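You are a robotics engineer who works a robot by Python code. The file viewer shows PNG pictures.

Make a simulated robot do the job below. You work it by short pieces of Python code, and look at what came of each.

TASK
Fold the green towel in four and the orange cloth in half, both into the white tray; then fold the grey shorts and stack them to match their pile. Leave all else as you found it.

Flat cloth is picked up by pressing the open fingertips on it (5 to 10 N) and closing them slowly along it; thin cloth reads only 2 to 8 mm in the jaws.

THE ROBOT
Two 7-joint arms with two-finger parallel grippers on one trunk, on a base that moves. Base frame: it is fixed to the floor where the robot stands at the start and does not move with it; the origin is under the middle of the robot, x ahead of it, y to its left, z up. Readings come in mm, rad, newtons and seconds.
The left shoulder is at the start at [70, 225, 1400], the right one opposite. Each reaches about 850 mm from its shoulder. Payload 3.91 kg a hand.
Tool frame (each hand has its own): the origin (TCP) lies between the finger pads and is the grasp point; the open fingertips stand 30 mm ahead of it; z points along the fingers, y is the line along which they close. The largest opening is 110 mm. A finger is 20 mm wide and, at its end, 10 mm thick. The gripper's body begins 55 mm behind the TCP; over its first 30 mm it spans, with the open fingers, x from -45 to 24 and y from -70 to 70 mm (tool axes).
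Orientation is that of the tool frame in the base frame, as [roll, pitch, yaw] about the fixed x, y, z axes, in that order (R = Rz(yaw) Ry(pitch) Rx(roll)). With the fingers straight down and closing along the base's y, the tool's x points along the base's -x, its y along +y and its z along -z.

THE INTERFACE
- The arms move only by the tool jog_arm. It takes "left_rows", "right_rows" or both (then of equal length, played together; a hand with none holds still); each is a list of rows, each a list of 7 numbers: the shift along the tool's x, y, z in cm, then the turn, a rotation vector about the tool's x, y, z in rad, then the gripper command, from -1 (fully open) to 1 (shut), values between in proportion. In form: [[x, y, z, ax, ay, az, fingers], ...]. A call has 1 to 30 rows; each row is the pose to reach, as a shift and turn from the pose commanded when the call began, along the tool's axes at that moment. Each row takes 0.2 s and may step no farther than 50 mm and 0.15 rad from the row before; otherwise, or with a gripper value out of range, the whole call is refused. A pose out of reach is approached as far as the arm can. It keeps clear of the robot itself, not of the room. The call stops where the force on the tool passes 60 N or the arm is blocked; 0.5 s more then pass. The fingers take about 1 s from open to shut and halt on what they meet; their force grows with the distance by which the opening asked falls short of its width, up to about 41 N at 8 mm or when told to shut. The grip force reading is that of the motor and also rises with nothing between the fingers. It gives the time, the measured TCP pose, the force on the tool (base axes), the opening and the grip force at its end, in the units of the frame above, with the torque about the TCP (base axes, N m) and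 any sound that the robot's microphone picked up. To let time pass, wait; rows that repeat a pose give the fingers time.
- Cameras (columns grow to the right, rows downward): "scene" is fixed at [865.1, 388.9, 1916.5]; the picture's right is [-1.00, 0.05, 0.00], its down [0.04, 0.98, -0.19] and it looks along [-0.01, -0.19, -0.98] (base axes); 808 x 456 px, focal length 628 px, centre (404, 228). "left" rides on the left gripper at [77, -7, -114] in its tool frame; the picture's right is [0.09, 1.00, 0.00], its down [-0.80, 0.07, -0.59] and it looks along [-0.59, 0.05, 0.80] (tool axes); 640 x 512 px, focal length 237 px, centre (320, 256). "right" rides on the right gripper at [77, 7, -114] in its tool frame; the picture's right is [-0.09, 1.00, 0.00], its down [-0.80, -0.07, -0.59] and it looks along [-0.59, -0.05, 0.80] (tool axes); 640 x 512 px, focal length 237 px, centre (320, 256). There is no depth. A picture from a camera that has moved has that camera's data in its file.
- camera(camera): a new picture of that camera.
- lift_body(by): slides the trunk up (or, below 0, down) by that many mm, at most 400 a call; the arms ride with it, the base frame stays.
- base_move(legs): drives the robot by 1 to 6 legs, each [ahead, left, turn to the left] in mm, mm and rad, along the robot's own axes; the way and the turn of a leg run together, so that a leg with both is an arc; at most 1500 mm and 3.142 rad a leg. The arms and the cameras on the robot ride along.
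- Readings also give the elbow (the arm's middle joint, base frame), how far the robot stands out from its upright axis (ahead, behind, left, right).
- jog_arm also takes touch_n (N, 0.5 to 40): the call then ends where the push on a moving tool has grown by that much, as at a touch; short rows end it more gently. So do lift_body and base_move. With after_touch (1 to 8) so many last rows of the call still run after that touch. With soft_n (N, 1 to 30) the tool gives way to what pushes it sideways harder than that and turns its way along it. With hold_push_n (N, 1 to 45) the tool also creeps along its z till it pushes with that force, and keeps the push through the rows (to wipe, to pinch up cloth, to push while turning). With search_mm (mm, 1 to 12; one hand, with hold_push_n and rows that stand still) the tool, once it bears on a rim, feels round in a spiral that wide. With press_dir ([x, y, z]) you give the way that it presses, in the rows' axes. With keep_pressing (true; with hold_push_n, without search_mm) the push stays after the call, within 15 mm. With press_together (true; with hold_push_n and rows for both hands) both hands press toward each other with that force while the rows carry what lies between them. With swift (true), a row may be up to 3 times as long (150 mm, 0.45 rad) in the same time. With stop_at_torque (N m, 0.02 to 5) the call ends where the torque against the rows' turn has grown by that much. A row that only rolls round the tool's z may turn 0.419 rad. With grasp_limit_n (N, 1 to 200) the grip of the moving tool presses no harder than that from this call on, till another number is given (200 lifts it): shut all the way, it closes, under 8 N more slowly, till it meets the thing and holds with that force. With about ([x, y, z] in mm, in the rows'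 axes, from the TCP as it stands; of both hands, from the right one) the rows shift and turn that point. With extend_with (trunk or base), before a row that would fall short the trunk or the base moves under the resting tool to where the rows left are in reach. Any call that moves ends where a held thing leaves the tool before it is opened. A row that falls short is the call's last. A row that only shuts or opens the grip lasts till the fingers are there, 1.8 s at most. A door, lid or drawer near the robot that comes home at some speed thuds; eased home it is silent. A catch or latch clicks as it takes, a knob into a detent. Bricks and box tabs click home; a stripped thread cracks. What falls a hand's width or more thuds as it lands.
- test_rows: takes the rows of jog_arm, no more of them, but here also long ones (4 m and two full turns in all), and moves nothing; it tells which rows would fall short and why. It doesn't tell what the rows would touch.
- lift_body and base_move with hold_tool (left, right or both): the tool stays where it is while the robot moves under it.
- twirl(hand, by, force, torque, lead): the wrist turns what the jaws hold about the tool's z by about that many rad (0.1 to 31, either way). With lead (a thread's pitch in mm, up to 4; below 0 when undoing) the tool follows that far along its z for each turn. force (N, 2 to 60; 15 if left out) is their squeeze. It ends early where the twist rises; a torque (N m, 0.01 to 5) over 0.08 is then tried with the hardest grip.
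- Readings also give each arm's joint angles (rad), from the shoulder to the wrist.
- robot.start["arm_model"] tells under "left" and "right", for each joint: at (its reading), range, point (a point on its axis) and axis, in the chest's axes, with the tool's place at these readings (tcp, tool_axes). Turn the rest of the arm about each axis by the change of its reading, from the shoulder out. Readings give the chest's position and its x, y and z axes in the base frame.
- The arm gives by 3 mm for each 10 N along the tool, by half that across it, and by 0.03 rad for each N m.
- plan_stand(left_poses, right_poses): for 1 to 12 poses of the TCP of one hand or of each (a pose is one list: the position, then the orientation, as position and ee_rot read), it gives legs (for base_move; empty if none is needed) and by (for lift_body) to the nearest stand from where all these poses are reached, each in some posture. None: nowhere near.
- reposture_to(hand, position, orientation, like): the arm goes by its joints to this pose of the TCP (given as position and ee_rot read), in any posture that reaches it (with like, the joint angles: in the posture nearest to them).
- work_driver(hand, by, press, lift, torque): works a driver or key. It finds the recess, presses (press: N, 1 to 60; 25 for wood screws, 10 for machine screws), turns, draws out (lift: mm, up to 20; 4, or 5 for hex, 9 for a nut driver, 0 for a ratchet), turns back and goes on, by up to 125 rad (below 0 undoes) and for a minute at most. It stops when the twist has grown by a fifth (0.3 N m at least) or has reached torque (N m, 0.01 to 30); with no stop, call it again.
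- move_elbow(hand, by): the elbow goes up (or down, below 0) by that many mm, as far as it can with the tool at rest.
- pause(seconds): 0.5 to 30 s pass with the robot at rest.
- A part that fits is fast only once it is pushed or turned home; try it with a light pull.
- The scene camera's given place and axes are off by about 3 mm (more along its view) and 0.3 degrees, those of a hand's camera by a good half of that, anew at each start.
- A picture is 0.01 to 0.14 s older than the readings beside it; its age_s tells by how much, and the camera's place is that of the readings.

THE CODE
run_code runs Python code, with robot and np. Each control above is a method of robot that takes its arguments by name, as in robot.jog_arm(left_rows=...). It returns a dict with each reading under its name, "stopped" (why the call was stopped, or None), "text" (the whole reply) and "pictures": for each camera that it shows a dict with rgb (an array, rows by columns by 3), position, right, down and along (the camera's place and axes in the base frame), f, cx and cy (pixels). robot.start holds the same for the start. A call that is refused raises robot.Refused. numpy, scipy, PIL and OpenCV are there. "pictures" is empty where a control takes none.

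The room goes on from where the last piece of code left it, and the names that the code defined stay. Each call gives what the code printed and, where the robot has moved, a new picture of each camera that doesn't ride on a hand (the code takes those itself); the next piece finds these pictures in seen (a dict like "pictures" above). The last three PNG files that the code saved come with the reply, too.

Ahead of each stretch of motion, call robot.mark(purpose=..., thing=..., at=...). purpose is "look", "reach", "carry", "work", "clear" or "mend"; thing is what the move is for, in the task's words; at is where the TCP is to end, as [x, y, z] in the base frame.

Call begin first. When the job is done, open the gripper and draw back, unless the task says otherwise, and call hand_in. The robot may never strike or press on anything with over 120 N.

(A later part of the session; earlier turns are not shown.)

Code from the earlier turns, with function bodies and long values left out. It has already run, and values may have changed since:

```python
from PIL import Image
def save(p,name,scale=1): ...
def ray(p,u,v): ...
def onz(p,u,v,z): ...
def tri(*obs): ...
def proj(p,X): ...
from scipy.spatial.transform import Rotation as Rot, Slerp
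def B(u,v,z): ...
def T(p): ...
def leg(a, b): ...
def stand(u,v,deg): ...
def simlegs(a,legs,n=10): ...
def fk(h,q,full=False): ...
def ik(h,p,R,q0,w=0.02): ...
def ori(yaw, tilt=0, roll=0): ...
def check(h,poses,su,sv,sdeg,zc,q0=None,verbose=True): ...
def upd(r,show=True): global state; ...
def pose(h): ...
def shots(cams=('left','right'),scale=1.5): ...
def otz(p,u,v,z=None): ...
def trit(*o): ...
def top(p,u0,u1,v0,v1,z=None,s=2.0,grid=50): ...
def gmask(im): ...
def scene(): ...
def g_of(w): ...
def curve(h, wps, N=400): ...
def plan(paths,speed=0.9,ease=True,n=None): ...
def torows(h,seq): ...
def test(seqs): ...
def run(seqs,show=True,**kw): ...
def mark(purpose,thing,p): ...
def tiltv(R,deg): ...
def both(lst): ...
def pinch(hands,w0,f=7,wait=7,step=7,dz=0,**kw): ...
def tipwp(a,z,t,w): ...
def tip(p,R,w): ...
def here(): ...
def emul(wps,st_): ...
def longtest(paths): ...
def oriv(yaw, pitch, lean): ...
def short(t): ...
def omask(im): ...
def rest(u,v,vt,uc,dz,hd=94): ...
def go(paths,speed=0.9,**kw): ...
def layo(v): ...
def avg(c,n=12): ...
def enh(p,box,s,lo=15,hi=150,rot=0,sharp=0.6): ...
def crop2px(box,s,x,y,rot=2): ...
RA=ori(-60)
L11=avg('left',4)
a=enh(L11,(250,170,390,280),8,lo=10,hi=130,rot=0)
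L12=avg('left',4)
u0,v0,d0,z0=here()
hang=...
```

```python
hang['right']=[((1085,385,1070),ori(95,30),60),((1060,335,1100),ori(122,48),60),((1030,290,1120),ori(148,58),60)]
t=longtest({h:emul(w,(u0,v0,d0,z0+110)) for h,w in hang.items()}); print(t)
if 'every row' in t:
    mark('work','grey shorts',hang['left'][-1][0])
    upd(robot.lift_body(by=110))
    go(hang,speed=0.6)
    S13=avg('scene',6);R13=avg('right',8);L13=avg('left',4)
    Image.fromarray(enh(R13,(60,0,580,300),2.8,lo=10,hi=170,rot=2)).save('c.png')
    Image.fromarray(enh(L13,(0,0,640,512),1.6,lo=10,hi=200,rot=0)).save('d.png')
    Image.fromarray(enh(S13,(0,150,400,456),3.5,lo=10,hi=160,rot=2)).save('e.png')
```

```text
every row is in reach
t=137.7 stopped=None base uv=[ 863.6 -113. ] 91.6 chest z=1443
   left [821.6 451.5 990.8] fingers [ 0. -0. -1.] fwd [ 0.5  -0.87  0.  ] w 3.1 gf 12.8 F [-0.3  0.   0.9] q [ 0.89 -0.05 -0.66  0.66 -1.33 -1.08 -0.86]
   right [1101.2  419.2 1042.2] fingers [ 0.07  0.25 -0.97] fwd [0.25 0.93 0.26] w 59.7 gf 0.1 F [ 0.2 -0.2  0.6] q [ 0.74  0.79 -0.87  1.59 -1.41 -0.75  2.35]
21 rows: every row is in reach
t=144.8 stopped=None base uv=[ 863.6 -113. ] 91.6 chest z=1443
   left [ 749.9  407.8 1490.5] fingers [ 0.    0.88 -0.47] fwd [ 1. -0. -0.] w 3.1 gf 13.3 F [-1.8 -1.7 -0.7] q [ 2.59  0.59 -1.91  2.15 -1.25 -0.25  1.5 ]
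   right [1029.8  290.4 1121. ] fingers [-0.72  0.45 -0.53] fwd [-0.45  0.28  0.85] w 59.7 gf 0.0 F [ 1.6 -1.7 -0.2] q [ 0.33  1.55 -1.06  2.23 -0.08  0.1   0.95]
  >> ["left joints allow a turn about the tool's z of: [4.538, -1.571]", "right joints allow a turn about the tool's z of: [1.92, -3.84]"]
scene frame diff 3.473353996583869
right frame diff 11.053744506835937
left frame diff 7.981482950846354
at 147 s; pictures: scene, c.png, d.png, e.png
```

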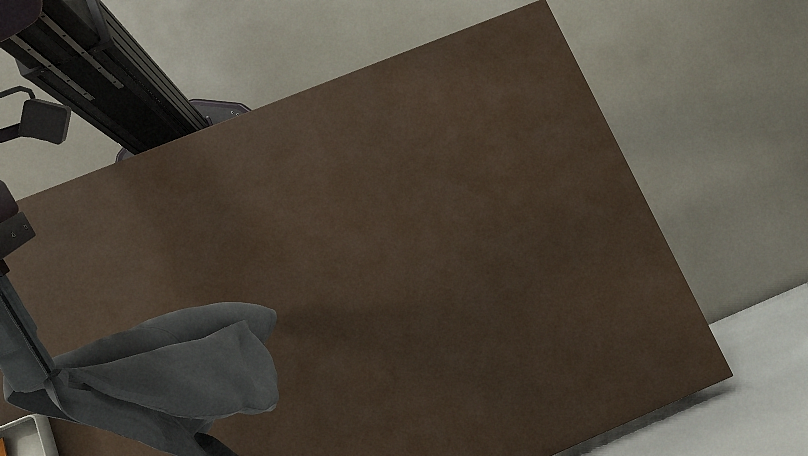

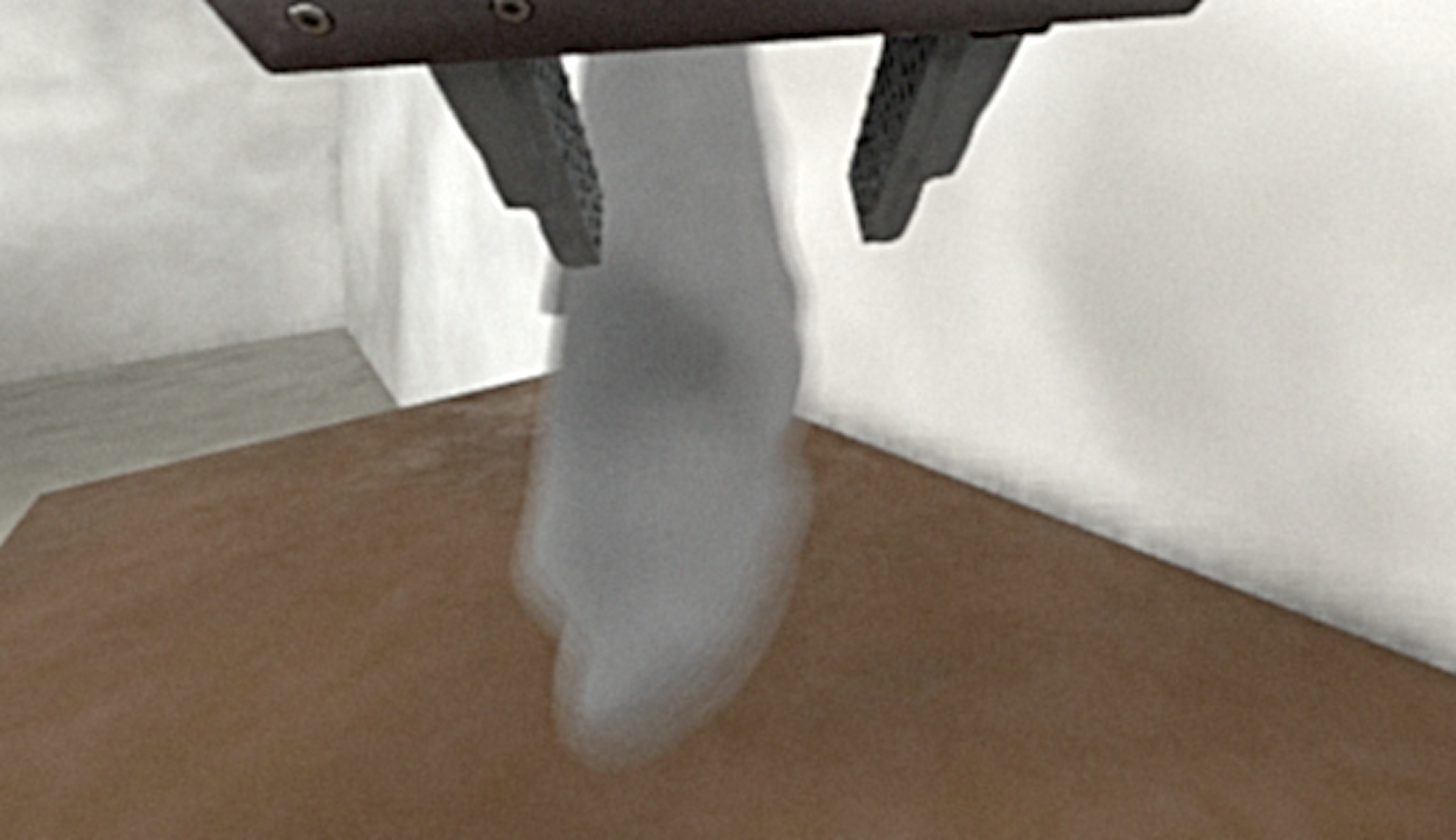

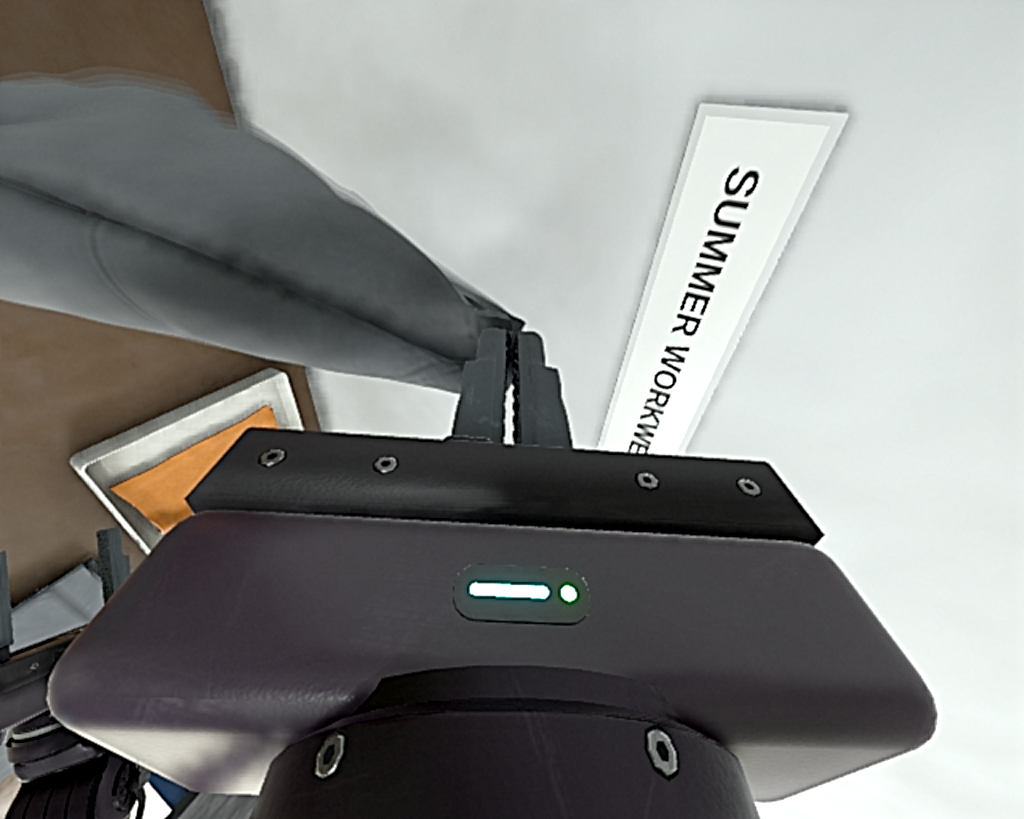

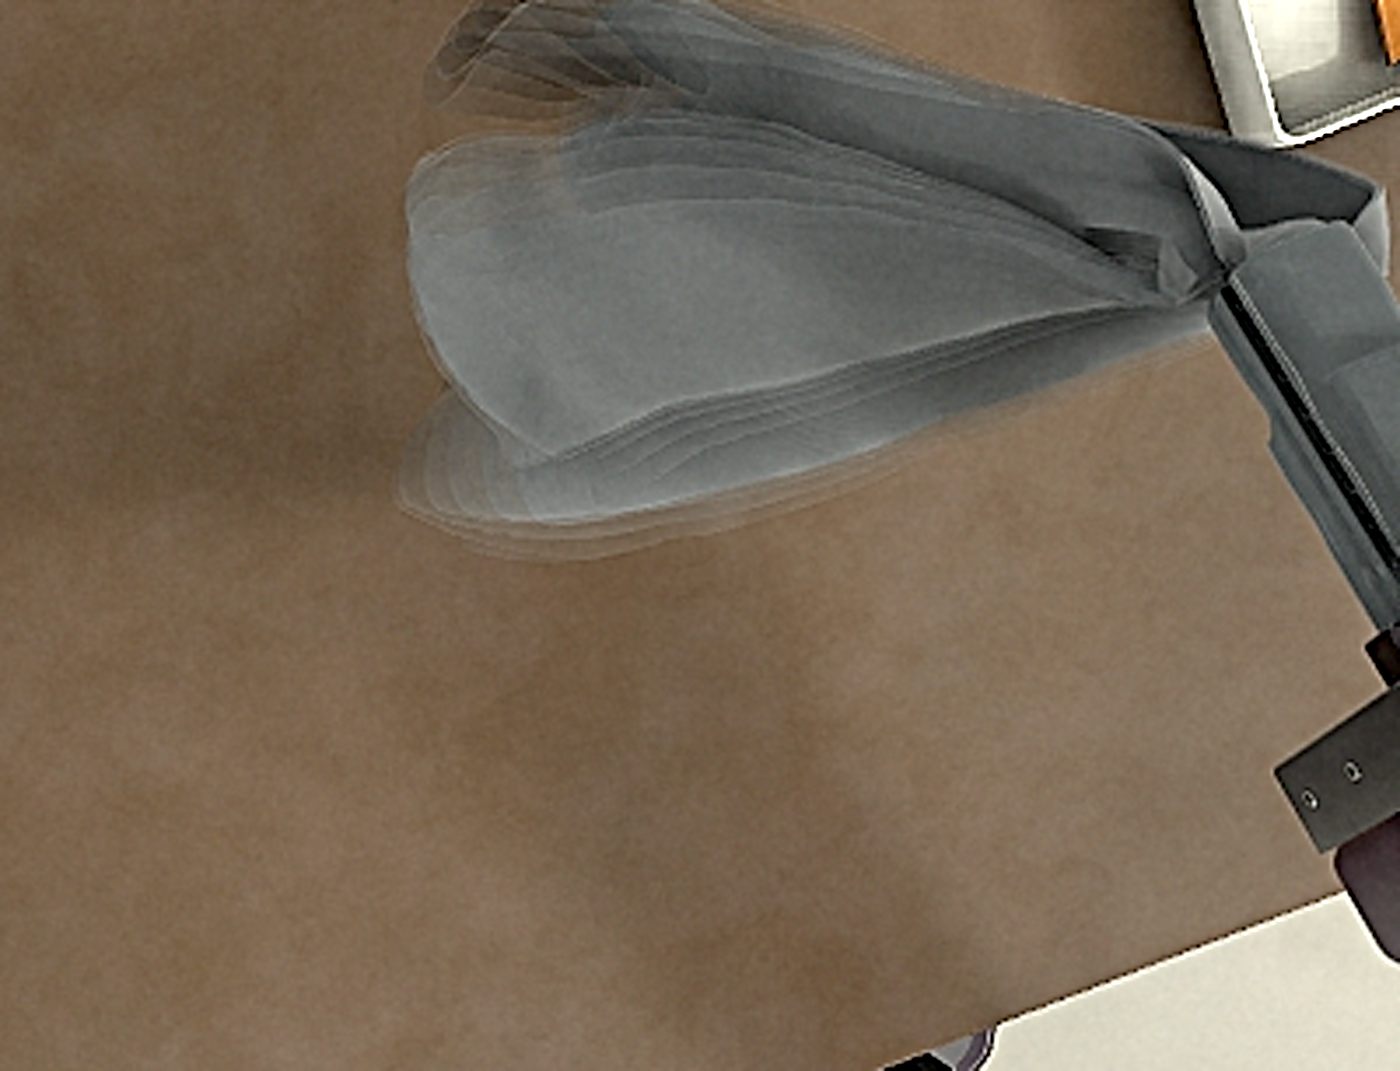

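```python
upd(robot.pause(seconds=4))
def one(c):
    p=scene() if c=='scene' else dict(robot.camera(camera=c)['pictures'][c]); return p
S13=one('scene');R13=one('right');L13=one('left')
Image.fromarray(enh(R13,(200,0,440,300),4.5,lo=30,hi=150,rot=2)).save('c.png')
Image.fromarray(enh(L13,(0,0,400,300),3.6,lo=10,hi=150,rot=1)).save('d.png')
Image.fromarray(enh(S13,(0,260,320,456),4.6,lo=10,hi=130,rot=2)).save('e.png')
```

```text
t=153.4 stopped=None base uv=[ 863.6 -113. ] 91.6 chest z=1443
   left [ 749.9  407.4 1490.1] fingers [ 0.    0.88 -0.47] fwd [ 1. -0. -0.] w 3.1 gf 13.3 F [-1.7 -1.8 -0.6] q [ 2.59  0.59 -1.91  2.15 -1.25 -0.25  1.5 ]
   right [1029.8  290.5 1120.9] fingers [-0.72  0.45 -0.53] fwd [-0.45  0.28  0.85] w 59.7 gf 0.1 F [ 1.6 -1.8 -0.3] q [ 0.33  1.55 -1.06  2.23 -0.08  0.1   0.95]
at 154 s; pictures: scene, c.png, d.png, e.png
```

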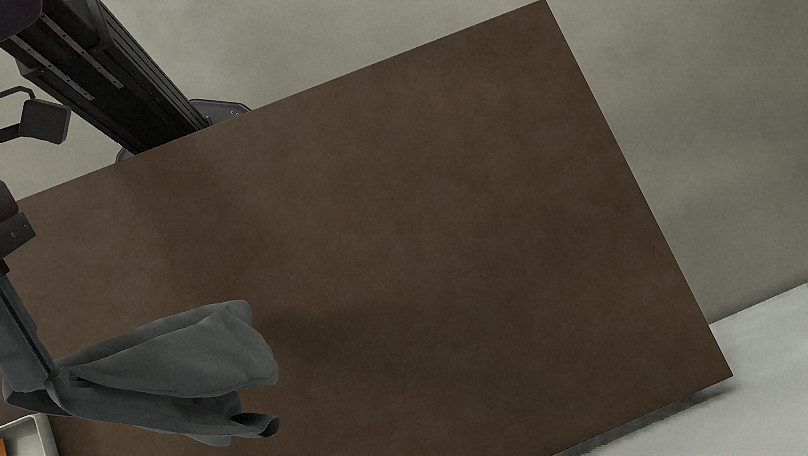

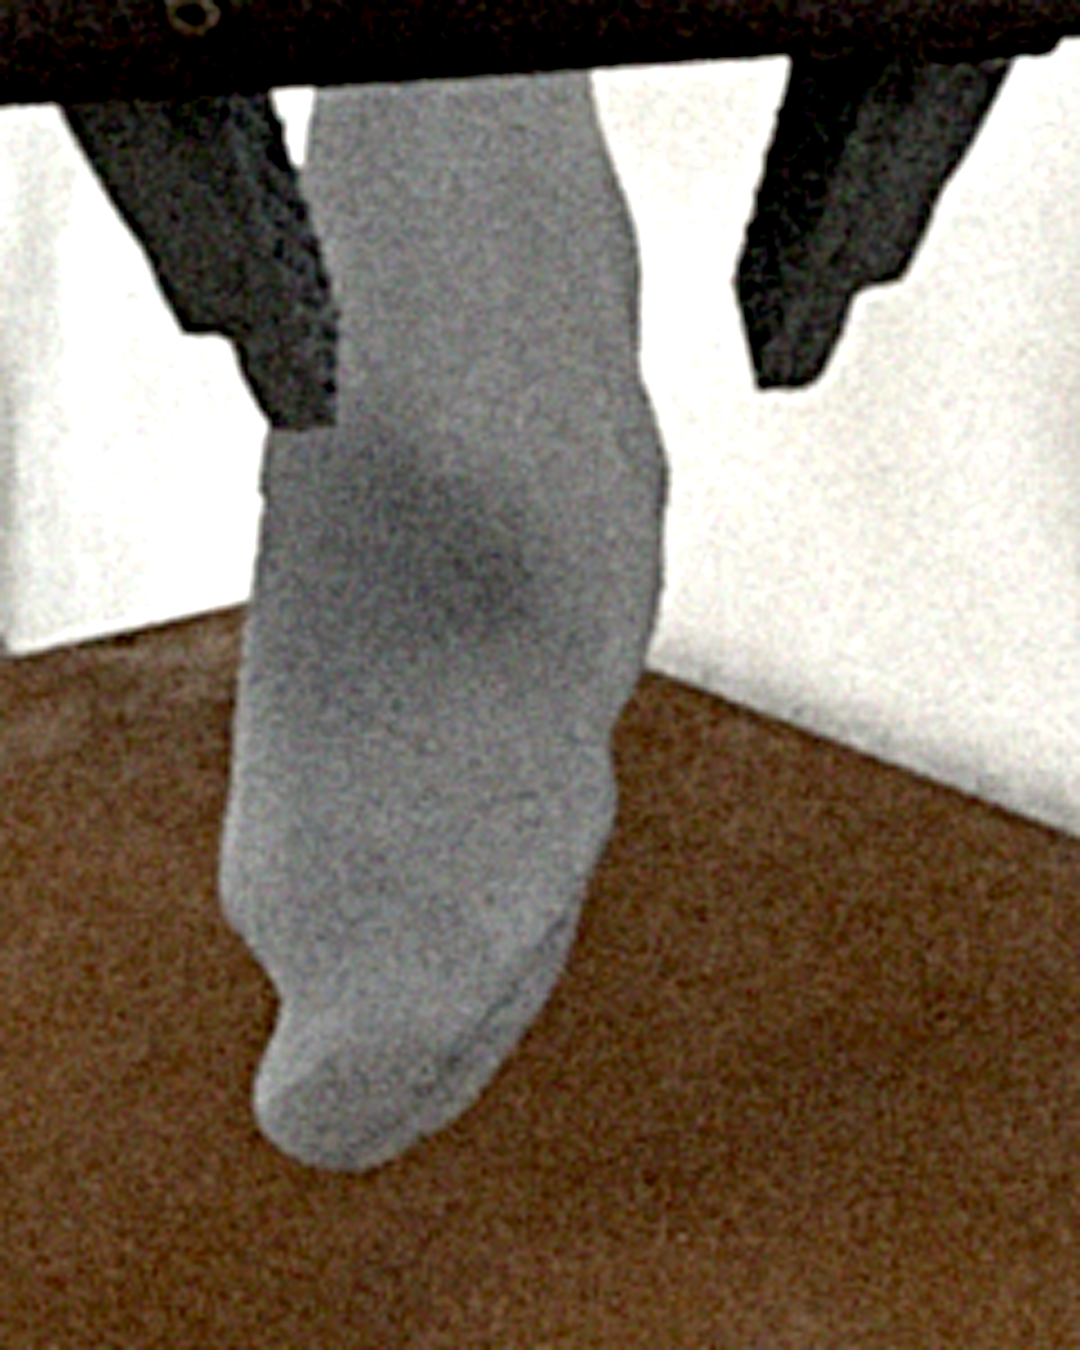

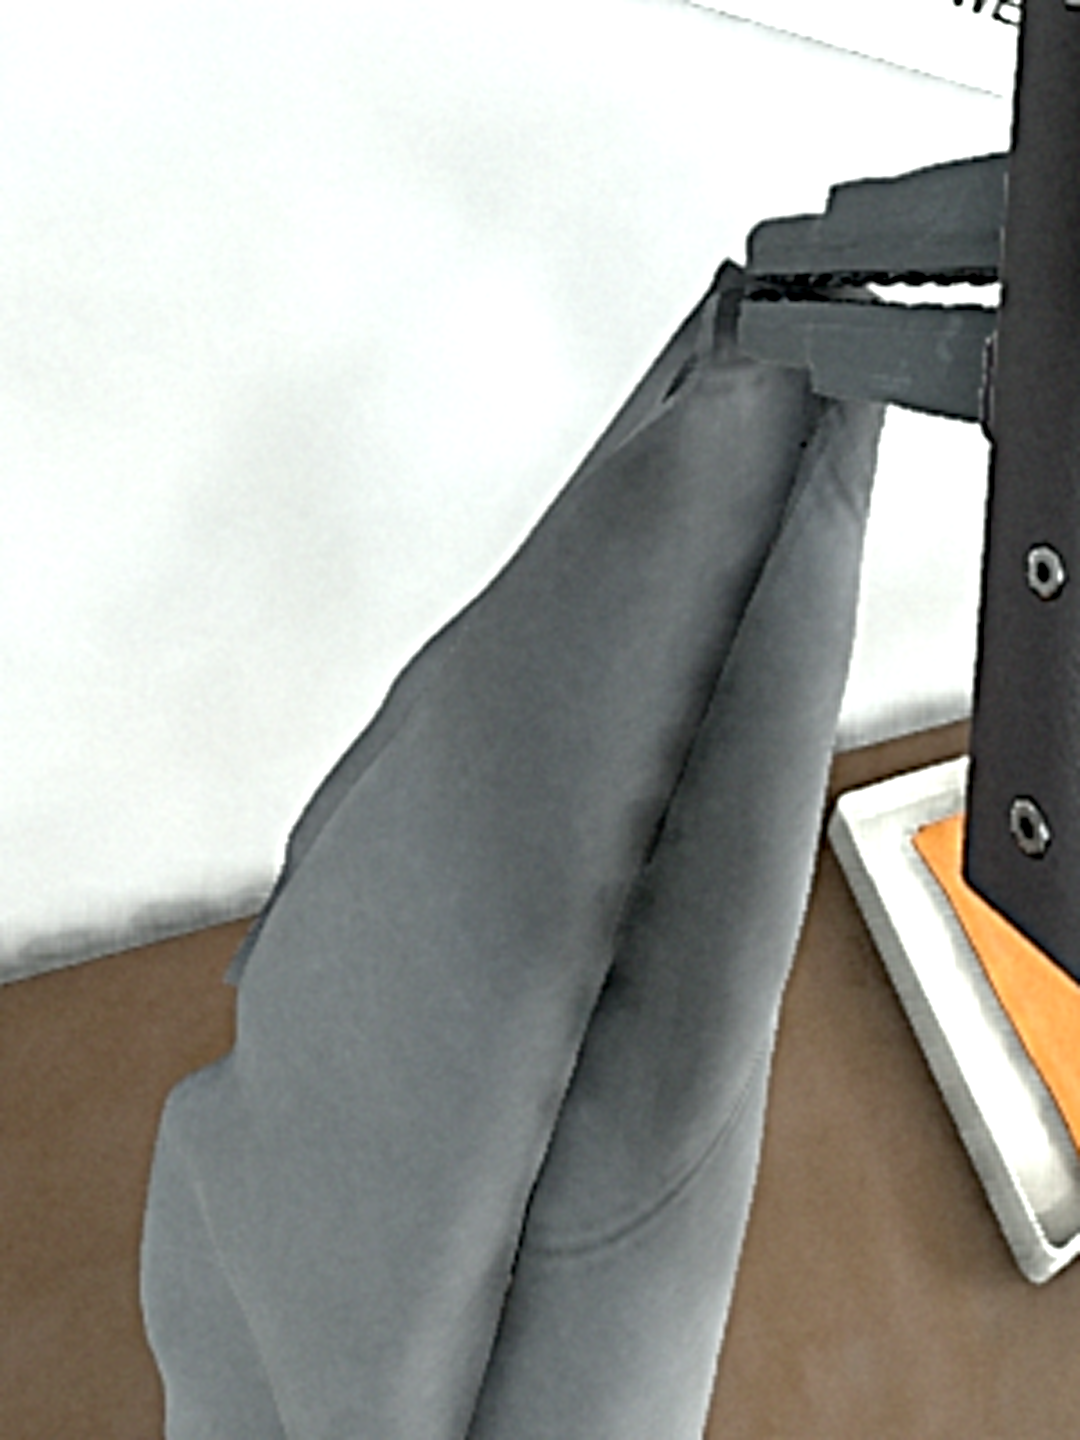

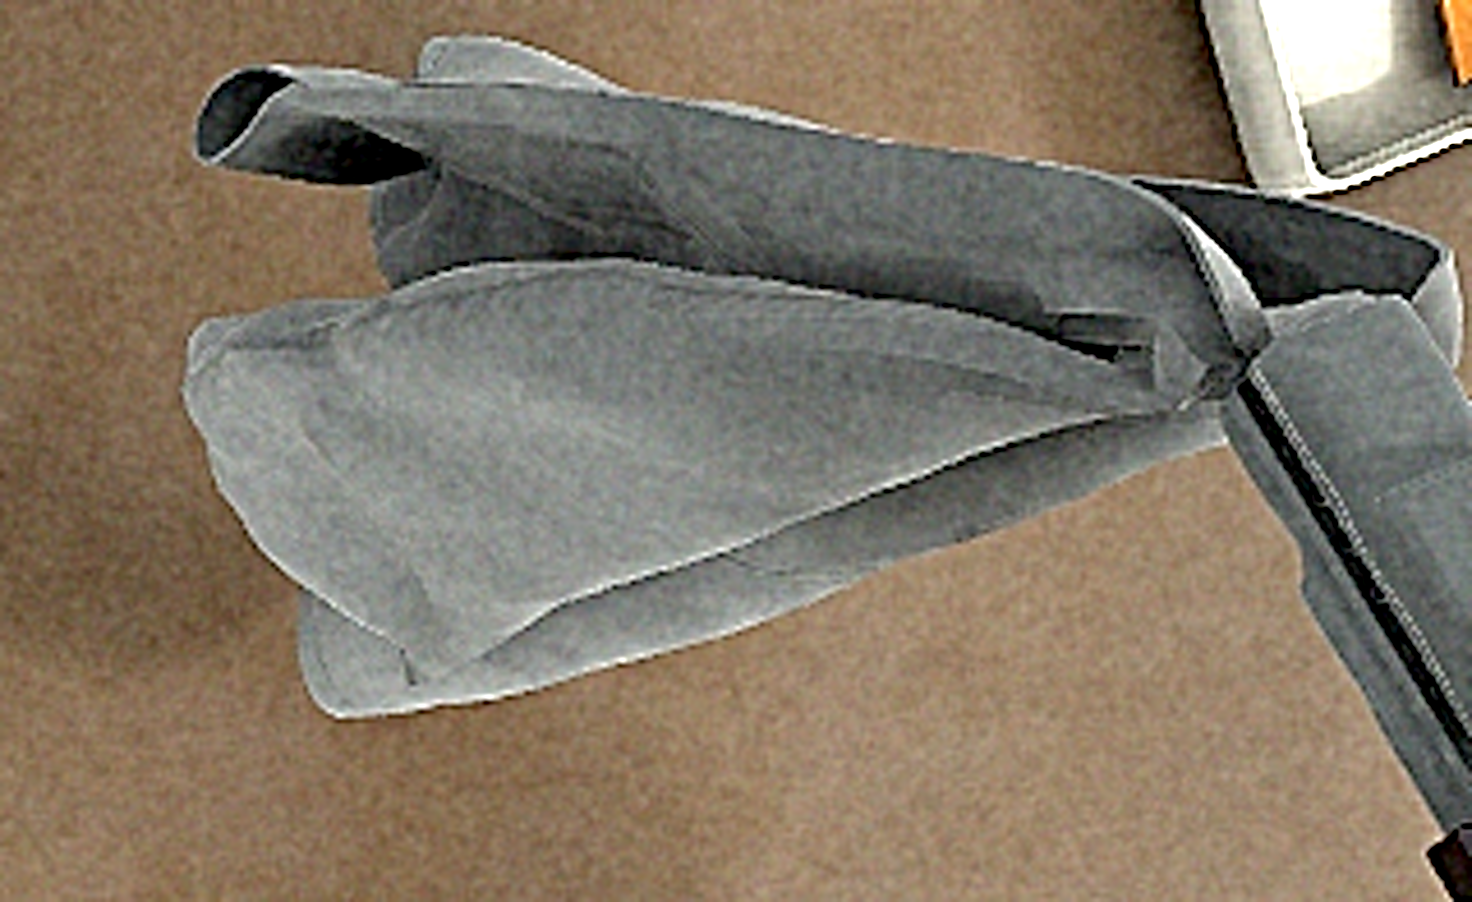

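```python
def c2p(box,s,x,y,rot):
    x0,y0,x1,y1=box
    if rot==0: return (x0+x/s,y0+y/s)
    if rot==2: return (x1-x/s,y1-y/s)
    if rot==1: return (x1-y/s,y0+x/s)
    if rot==3: return (x0+y/s,y1-x/s)
bs=(0,260,320,456)
Bs=c2p(bs,4.6,205,155,2); print(Bs)
for z in(1100,1150,1200,1250): 
    X=otz(S13,*Bs,z); print(z,X,np.linalg.norm(X-[750,434,1476]),proj(L13,B(*X)),proj(R13,B(*X)))
print(trit((S13,*Bs),(L13,*c2p((0,0,400,300),3.6,228,980,1))))
fr=[]
import time
for i in range(6):
    p=one('scene'); fr.append(enh(p,(150,280,320,456),3,lo=10,hi=130,rot=2)); time.sleep(0.15)
Image.fromarray(np.vstack([np.hstack(fr[:3]),np.hstack(fr[3:])])).save('e.png')
```

```text
(275.4347826086956, 422.30434782608694)
1100 [ 698.5  527.7 1100. ] 390.8914708215944 [113.5  81.1] [317.2 231.1]
1150 [ 687.4  526.4 1150. ] 344.56837485318954 [131.8  74. ] [322.  252.4]
1200 [ 676.2  525.1 1200. ] 299.8524366995531 [153.4  65.6] [326.6 272.7]
1250 [ 665.   523.7 1250. ] 257.582022855135 [179.   55.7] [331.  292.3]
(array([ 681.3,  524.4, 1155.9]), [4.9, 4.9])
at 154 s; pictures: e.png
```

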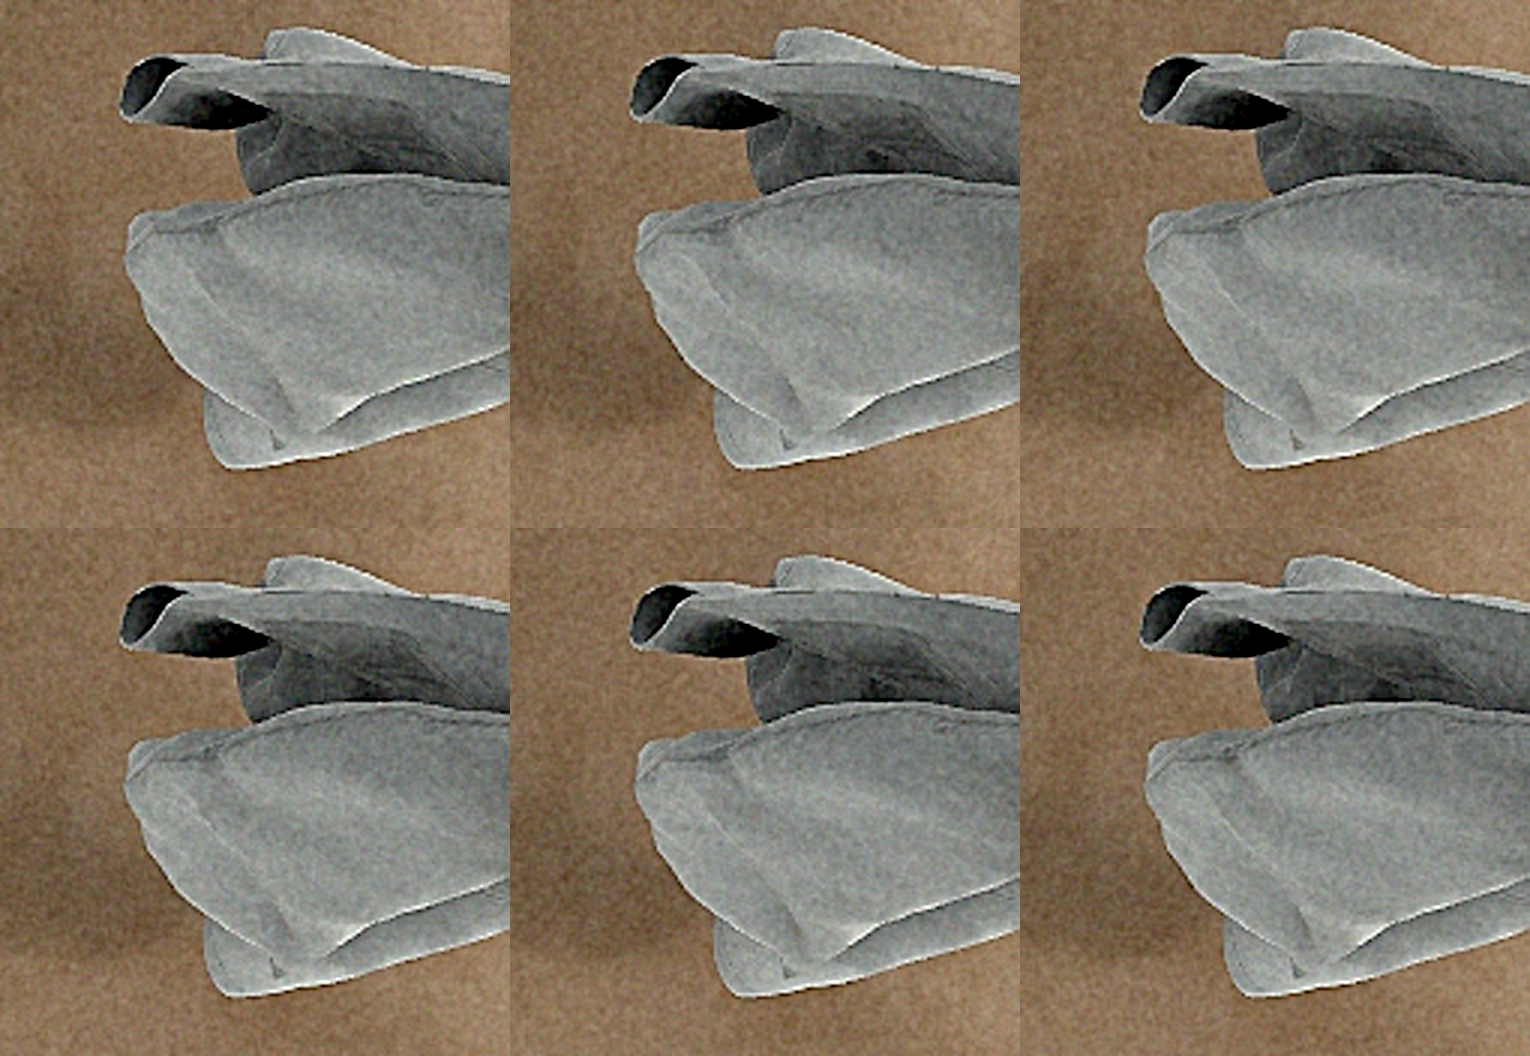

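```python
pL,RLn=pose('left')
def spin(R,deg): return R@Rot.from_euler('z',deg,degrees=True).as_matrix()
def lean(deg,yaw): return Rot.from_euler('x',deg,degrees=True).as_matrix()@ori(yaw)
for tl in(62,55):
    tw={'left':[((700,412,1490),lean(60,-55),0),((645,416,1490),lean((60+tl)/2,-110),0),((600,420,1490),lean(tl,-165),0)],
    'right':[((990,305,1145),ori(155,59),62),((950,325,1170),ori(163,61),66),((910,345,1195),ori(170,62),70)]}
    sq=plan(tw,speed=0.7); r=test(sq)
    if 'every row' in r['text']: break
```

```text
29 rows: every row is in reach
at 154 s; pictures: scene
```

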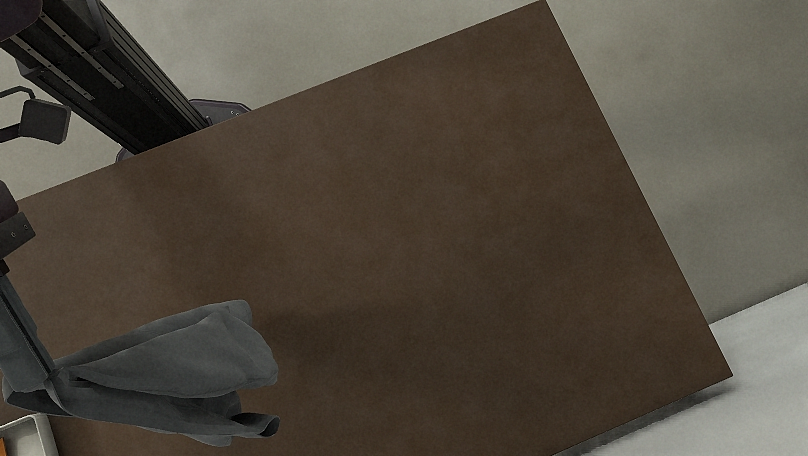

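```python
tw={'left':[((680,412,1490),lean(61,-55),0),((610,418,1490),lean(60,-110),0),((545,425,1490),lean(60,-165),0)],
    'right':[((975,305,1145),ori(155,59),62),((920,325,1170),ori(163,61),66),((865,345,1195),ori(170,62),70)]}
mark('work','grey shorts',tw['left'][-1][0])
go(tw,speed=0.72)
upd(robot.pause(seconds=4))
S14=one('scene');R14=one('right');L14=one('left')
Image.fromarray(enh(R14,(160,0,480,300),4,lo=20,hi=160,rot=2)).save('c.png')
Image.fromarray(enh(L14,(0,0,640,512),1.8,lo=10,hi=190,rot=3)).save('d.png')
Image.fromarray(enh(S14,(160,200,480,440),4.4,lo=10,hi=130,rot=2)).save('e.png')
```

```text
29 rows: every row is in reach
t=160.8 stopped=None base uv=[ 863.6 -113. ] 91.6 chest z=1443
   left [ 545.4  425.6 1490.6] fingers [-0.    0.87 -0.5 ] fwd [-0.97 -0.13 -0.23] w 3.1 gf 12.8 F [-2.1 -2.3 -1.7] q [ 2.6   1.27 -2.    2.11 -1.16 -0.21 -2.11]
   right [ 864.7  345.3 1194.9] fingers [-0.87  0.16 -0.47] fwd [-0.46  0.08  0.88] w 68.6 gf 0.1 F [ 1.8 -1.7 -0.3] q [ 0.74  0.94 -0.97  2.02 -0.71  0.11  0.97]
  >> ["left joints allow a turn about the tool's z of: [0.873, -5.061]", "right joints allow a turn about the tool's z of: [2.269, -4.189]"]
t=164.9 stopped=None base uv=[ 863.6 -113. ] 91.6 chest z=1443
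   left [ 545.   425.4 1490.4] fingers [-0.    0.87 -0.5 ] fwd [-0.97 -0.13 -0.23] w 3.1 gf 12.4 F [-2.  -2.1 -1.6] q [ 2.6   1.28 -2.    2.11 -1.16 -0.21 -2.11]
   right [ 864.7  344.1 1195.1] fingers [-0.87  0.16 -0.47] fwd [-0.46  0.08  0.88] w 68.6 gf 0.1 F [ 0.9 -1.  -0.6] q [ 0.73  0.94 -0.97  2.02 -0.71  0.11  0.97]
at 165 s; pictures: scene, c.png, d.png, e.png
```

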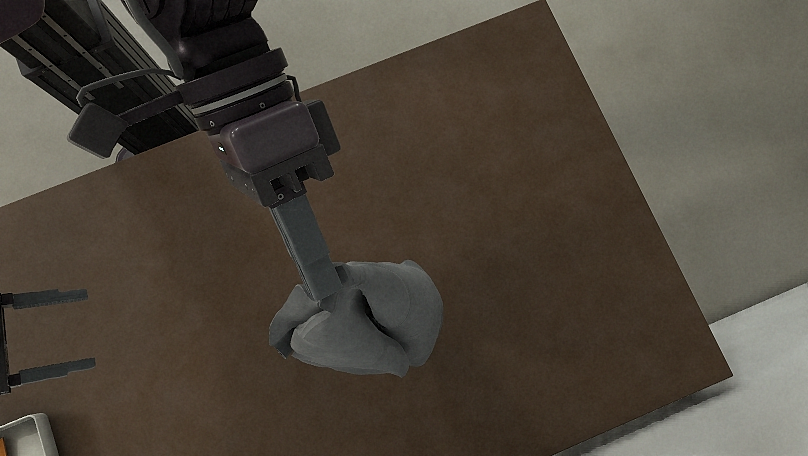

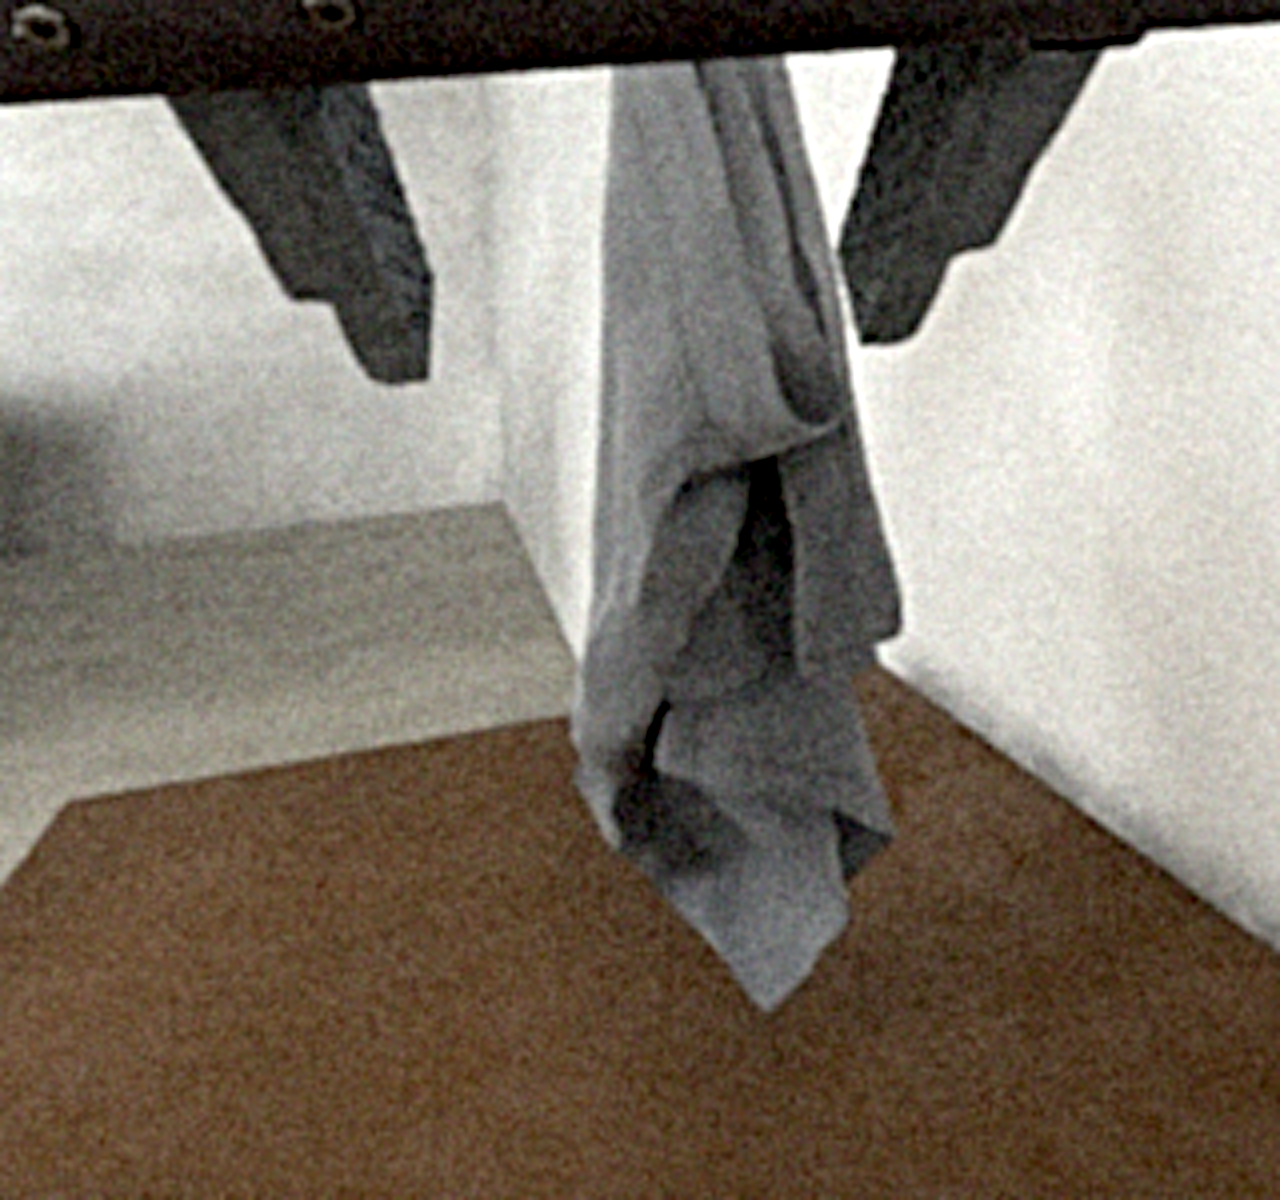

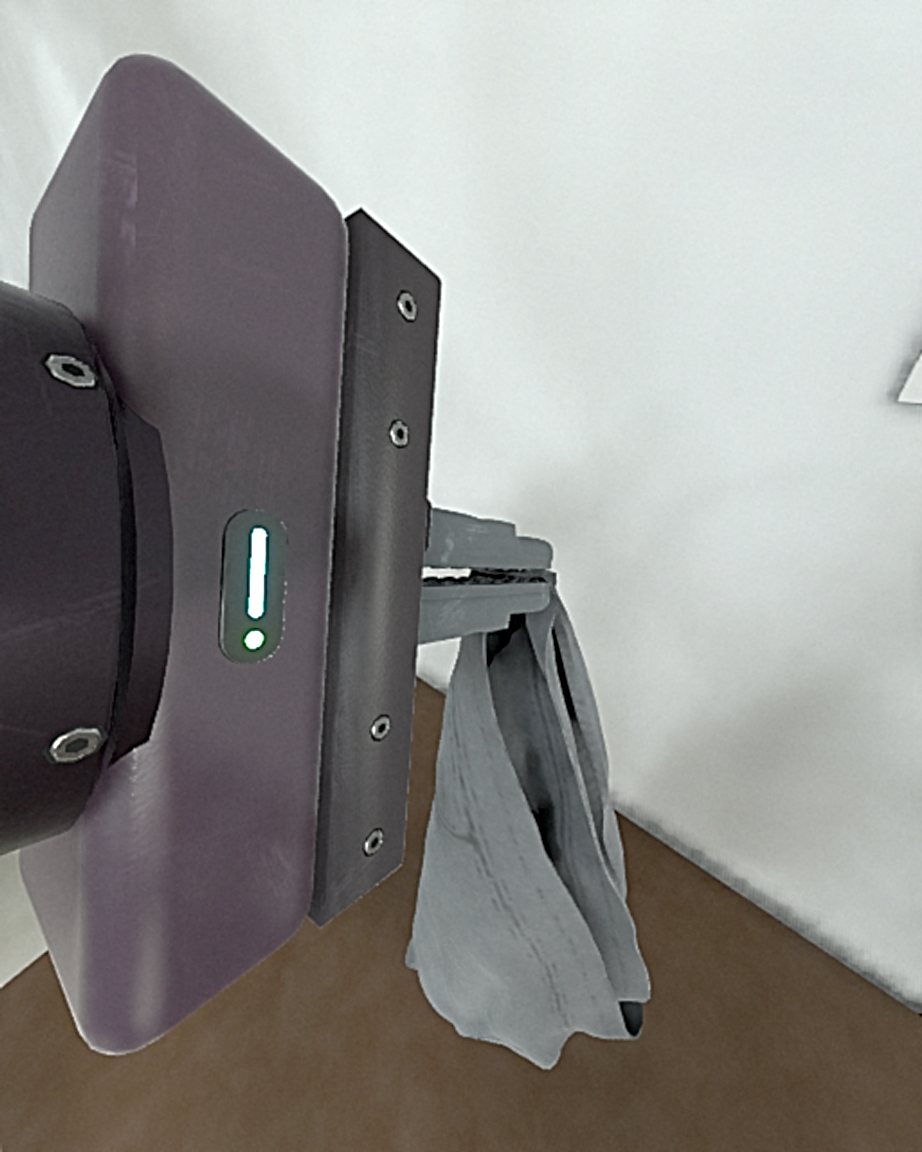

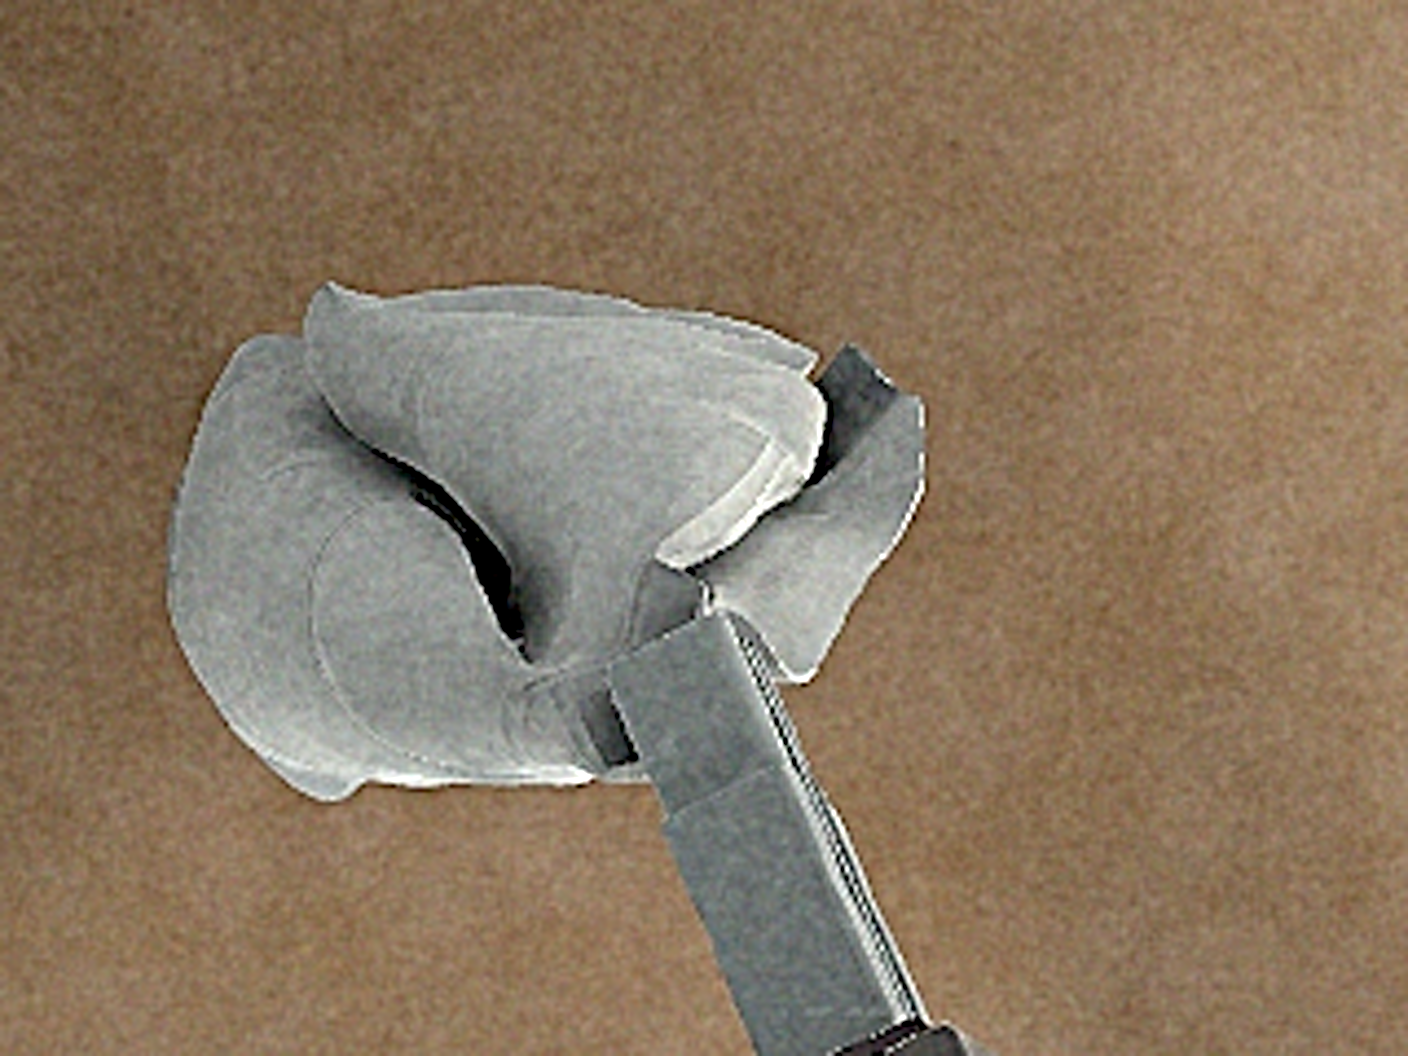

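```python
S14=avg('scene',4);R14=avg('right',10);L14=avg('left',4)
br=(240,150,340,290);bl=(0,60,260,260);bs=(255,270,345,380)
Image.fromarray(enh(R14,br,10,lo=25,hi=130,rot=2)).save('c.png')
Image.fromarray(enh(L14,(380,130,640,290),6,lo=20,hi=150,rot=3)).save('d.png')
Image.fromarray(enh(S14,bs,11,lo=10,hi=120,rot=2)).save('e.png')
r_=lambda x,y:(R14,*c2p((160,0,480,300),4,x,y,2)); l_=lambda x,y:(L14,*c2p((0,0,640,512),1.8,x,y,3)); s_=lambda x,y:(S14,*c2p((160,200,480,440),4.4,x,y,2))
print('B',trit(r_(825,427),l_(635,1035),s_(885,372)))
print('B',trit(r_(825,427),l_(635,1035)))
print('band low',trit(r_(690,480),l_(550,1067)), trit(r_(690,480),s_(800,680)))
print('lowest',otz(R14,*r_(768,1012)[1:],850),otz(R14,*r_(768,1012)[1:],870),otz(R14,*r_(768,1012)[1:],890))
```

```text
scene frame diff 2.328130428174396
right frame diff 3.29107666015625
left frame diff 4.541008504231771
B (array([ 657.7,  452.7, 1133.5]), [4.5, 7.3, 3.1])
B (array([ 655.7,  452. , 1133.3]), [5.8, 5.8])
band low (array([ 618.5,  405.8, 1114. ]), [7.9, 7.9]) (array([ 614.8,  397.3, 1116.9]), [17.1, 17.1])
lowest [514.7 458.2 850. ] [544.  449.4 870. ] [573.3 440.7 890. ]
at 166 s; pictures: c.png, d.png, e.png
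```

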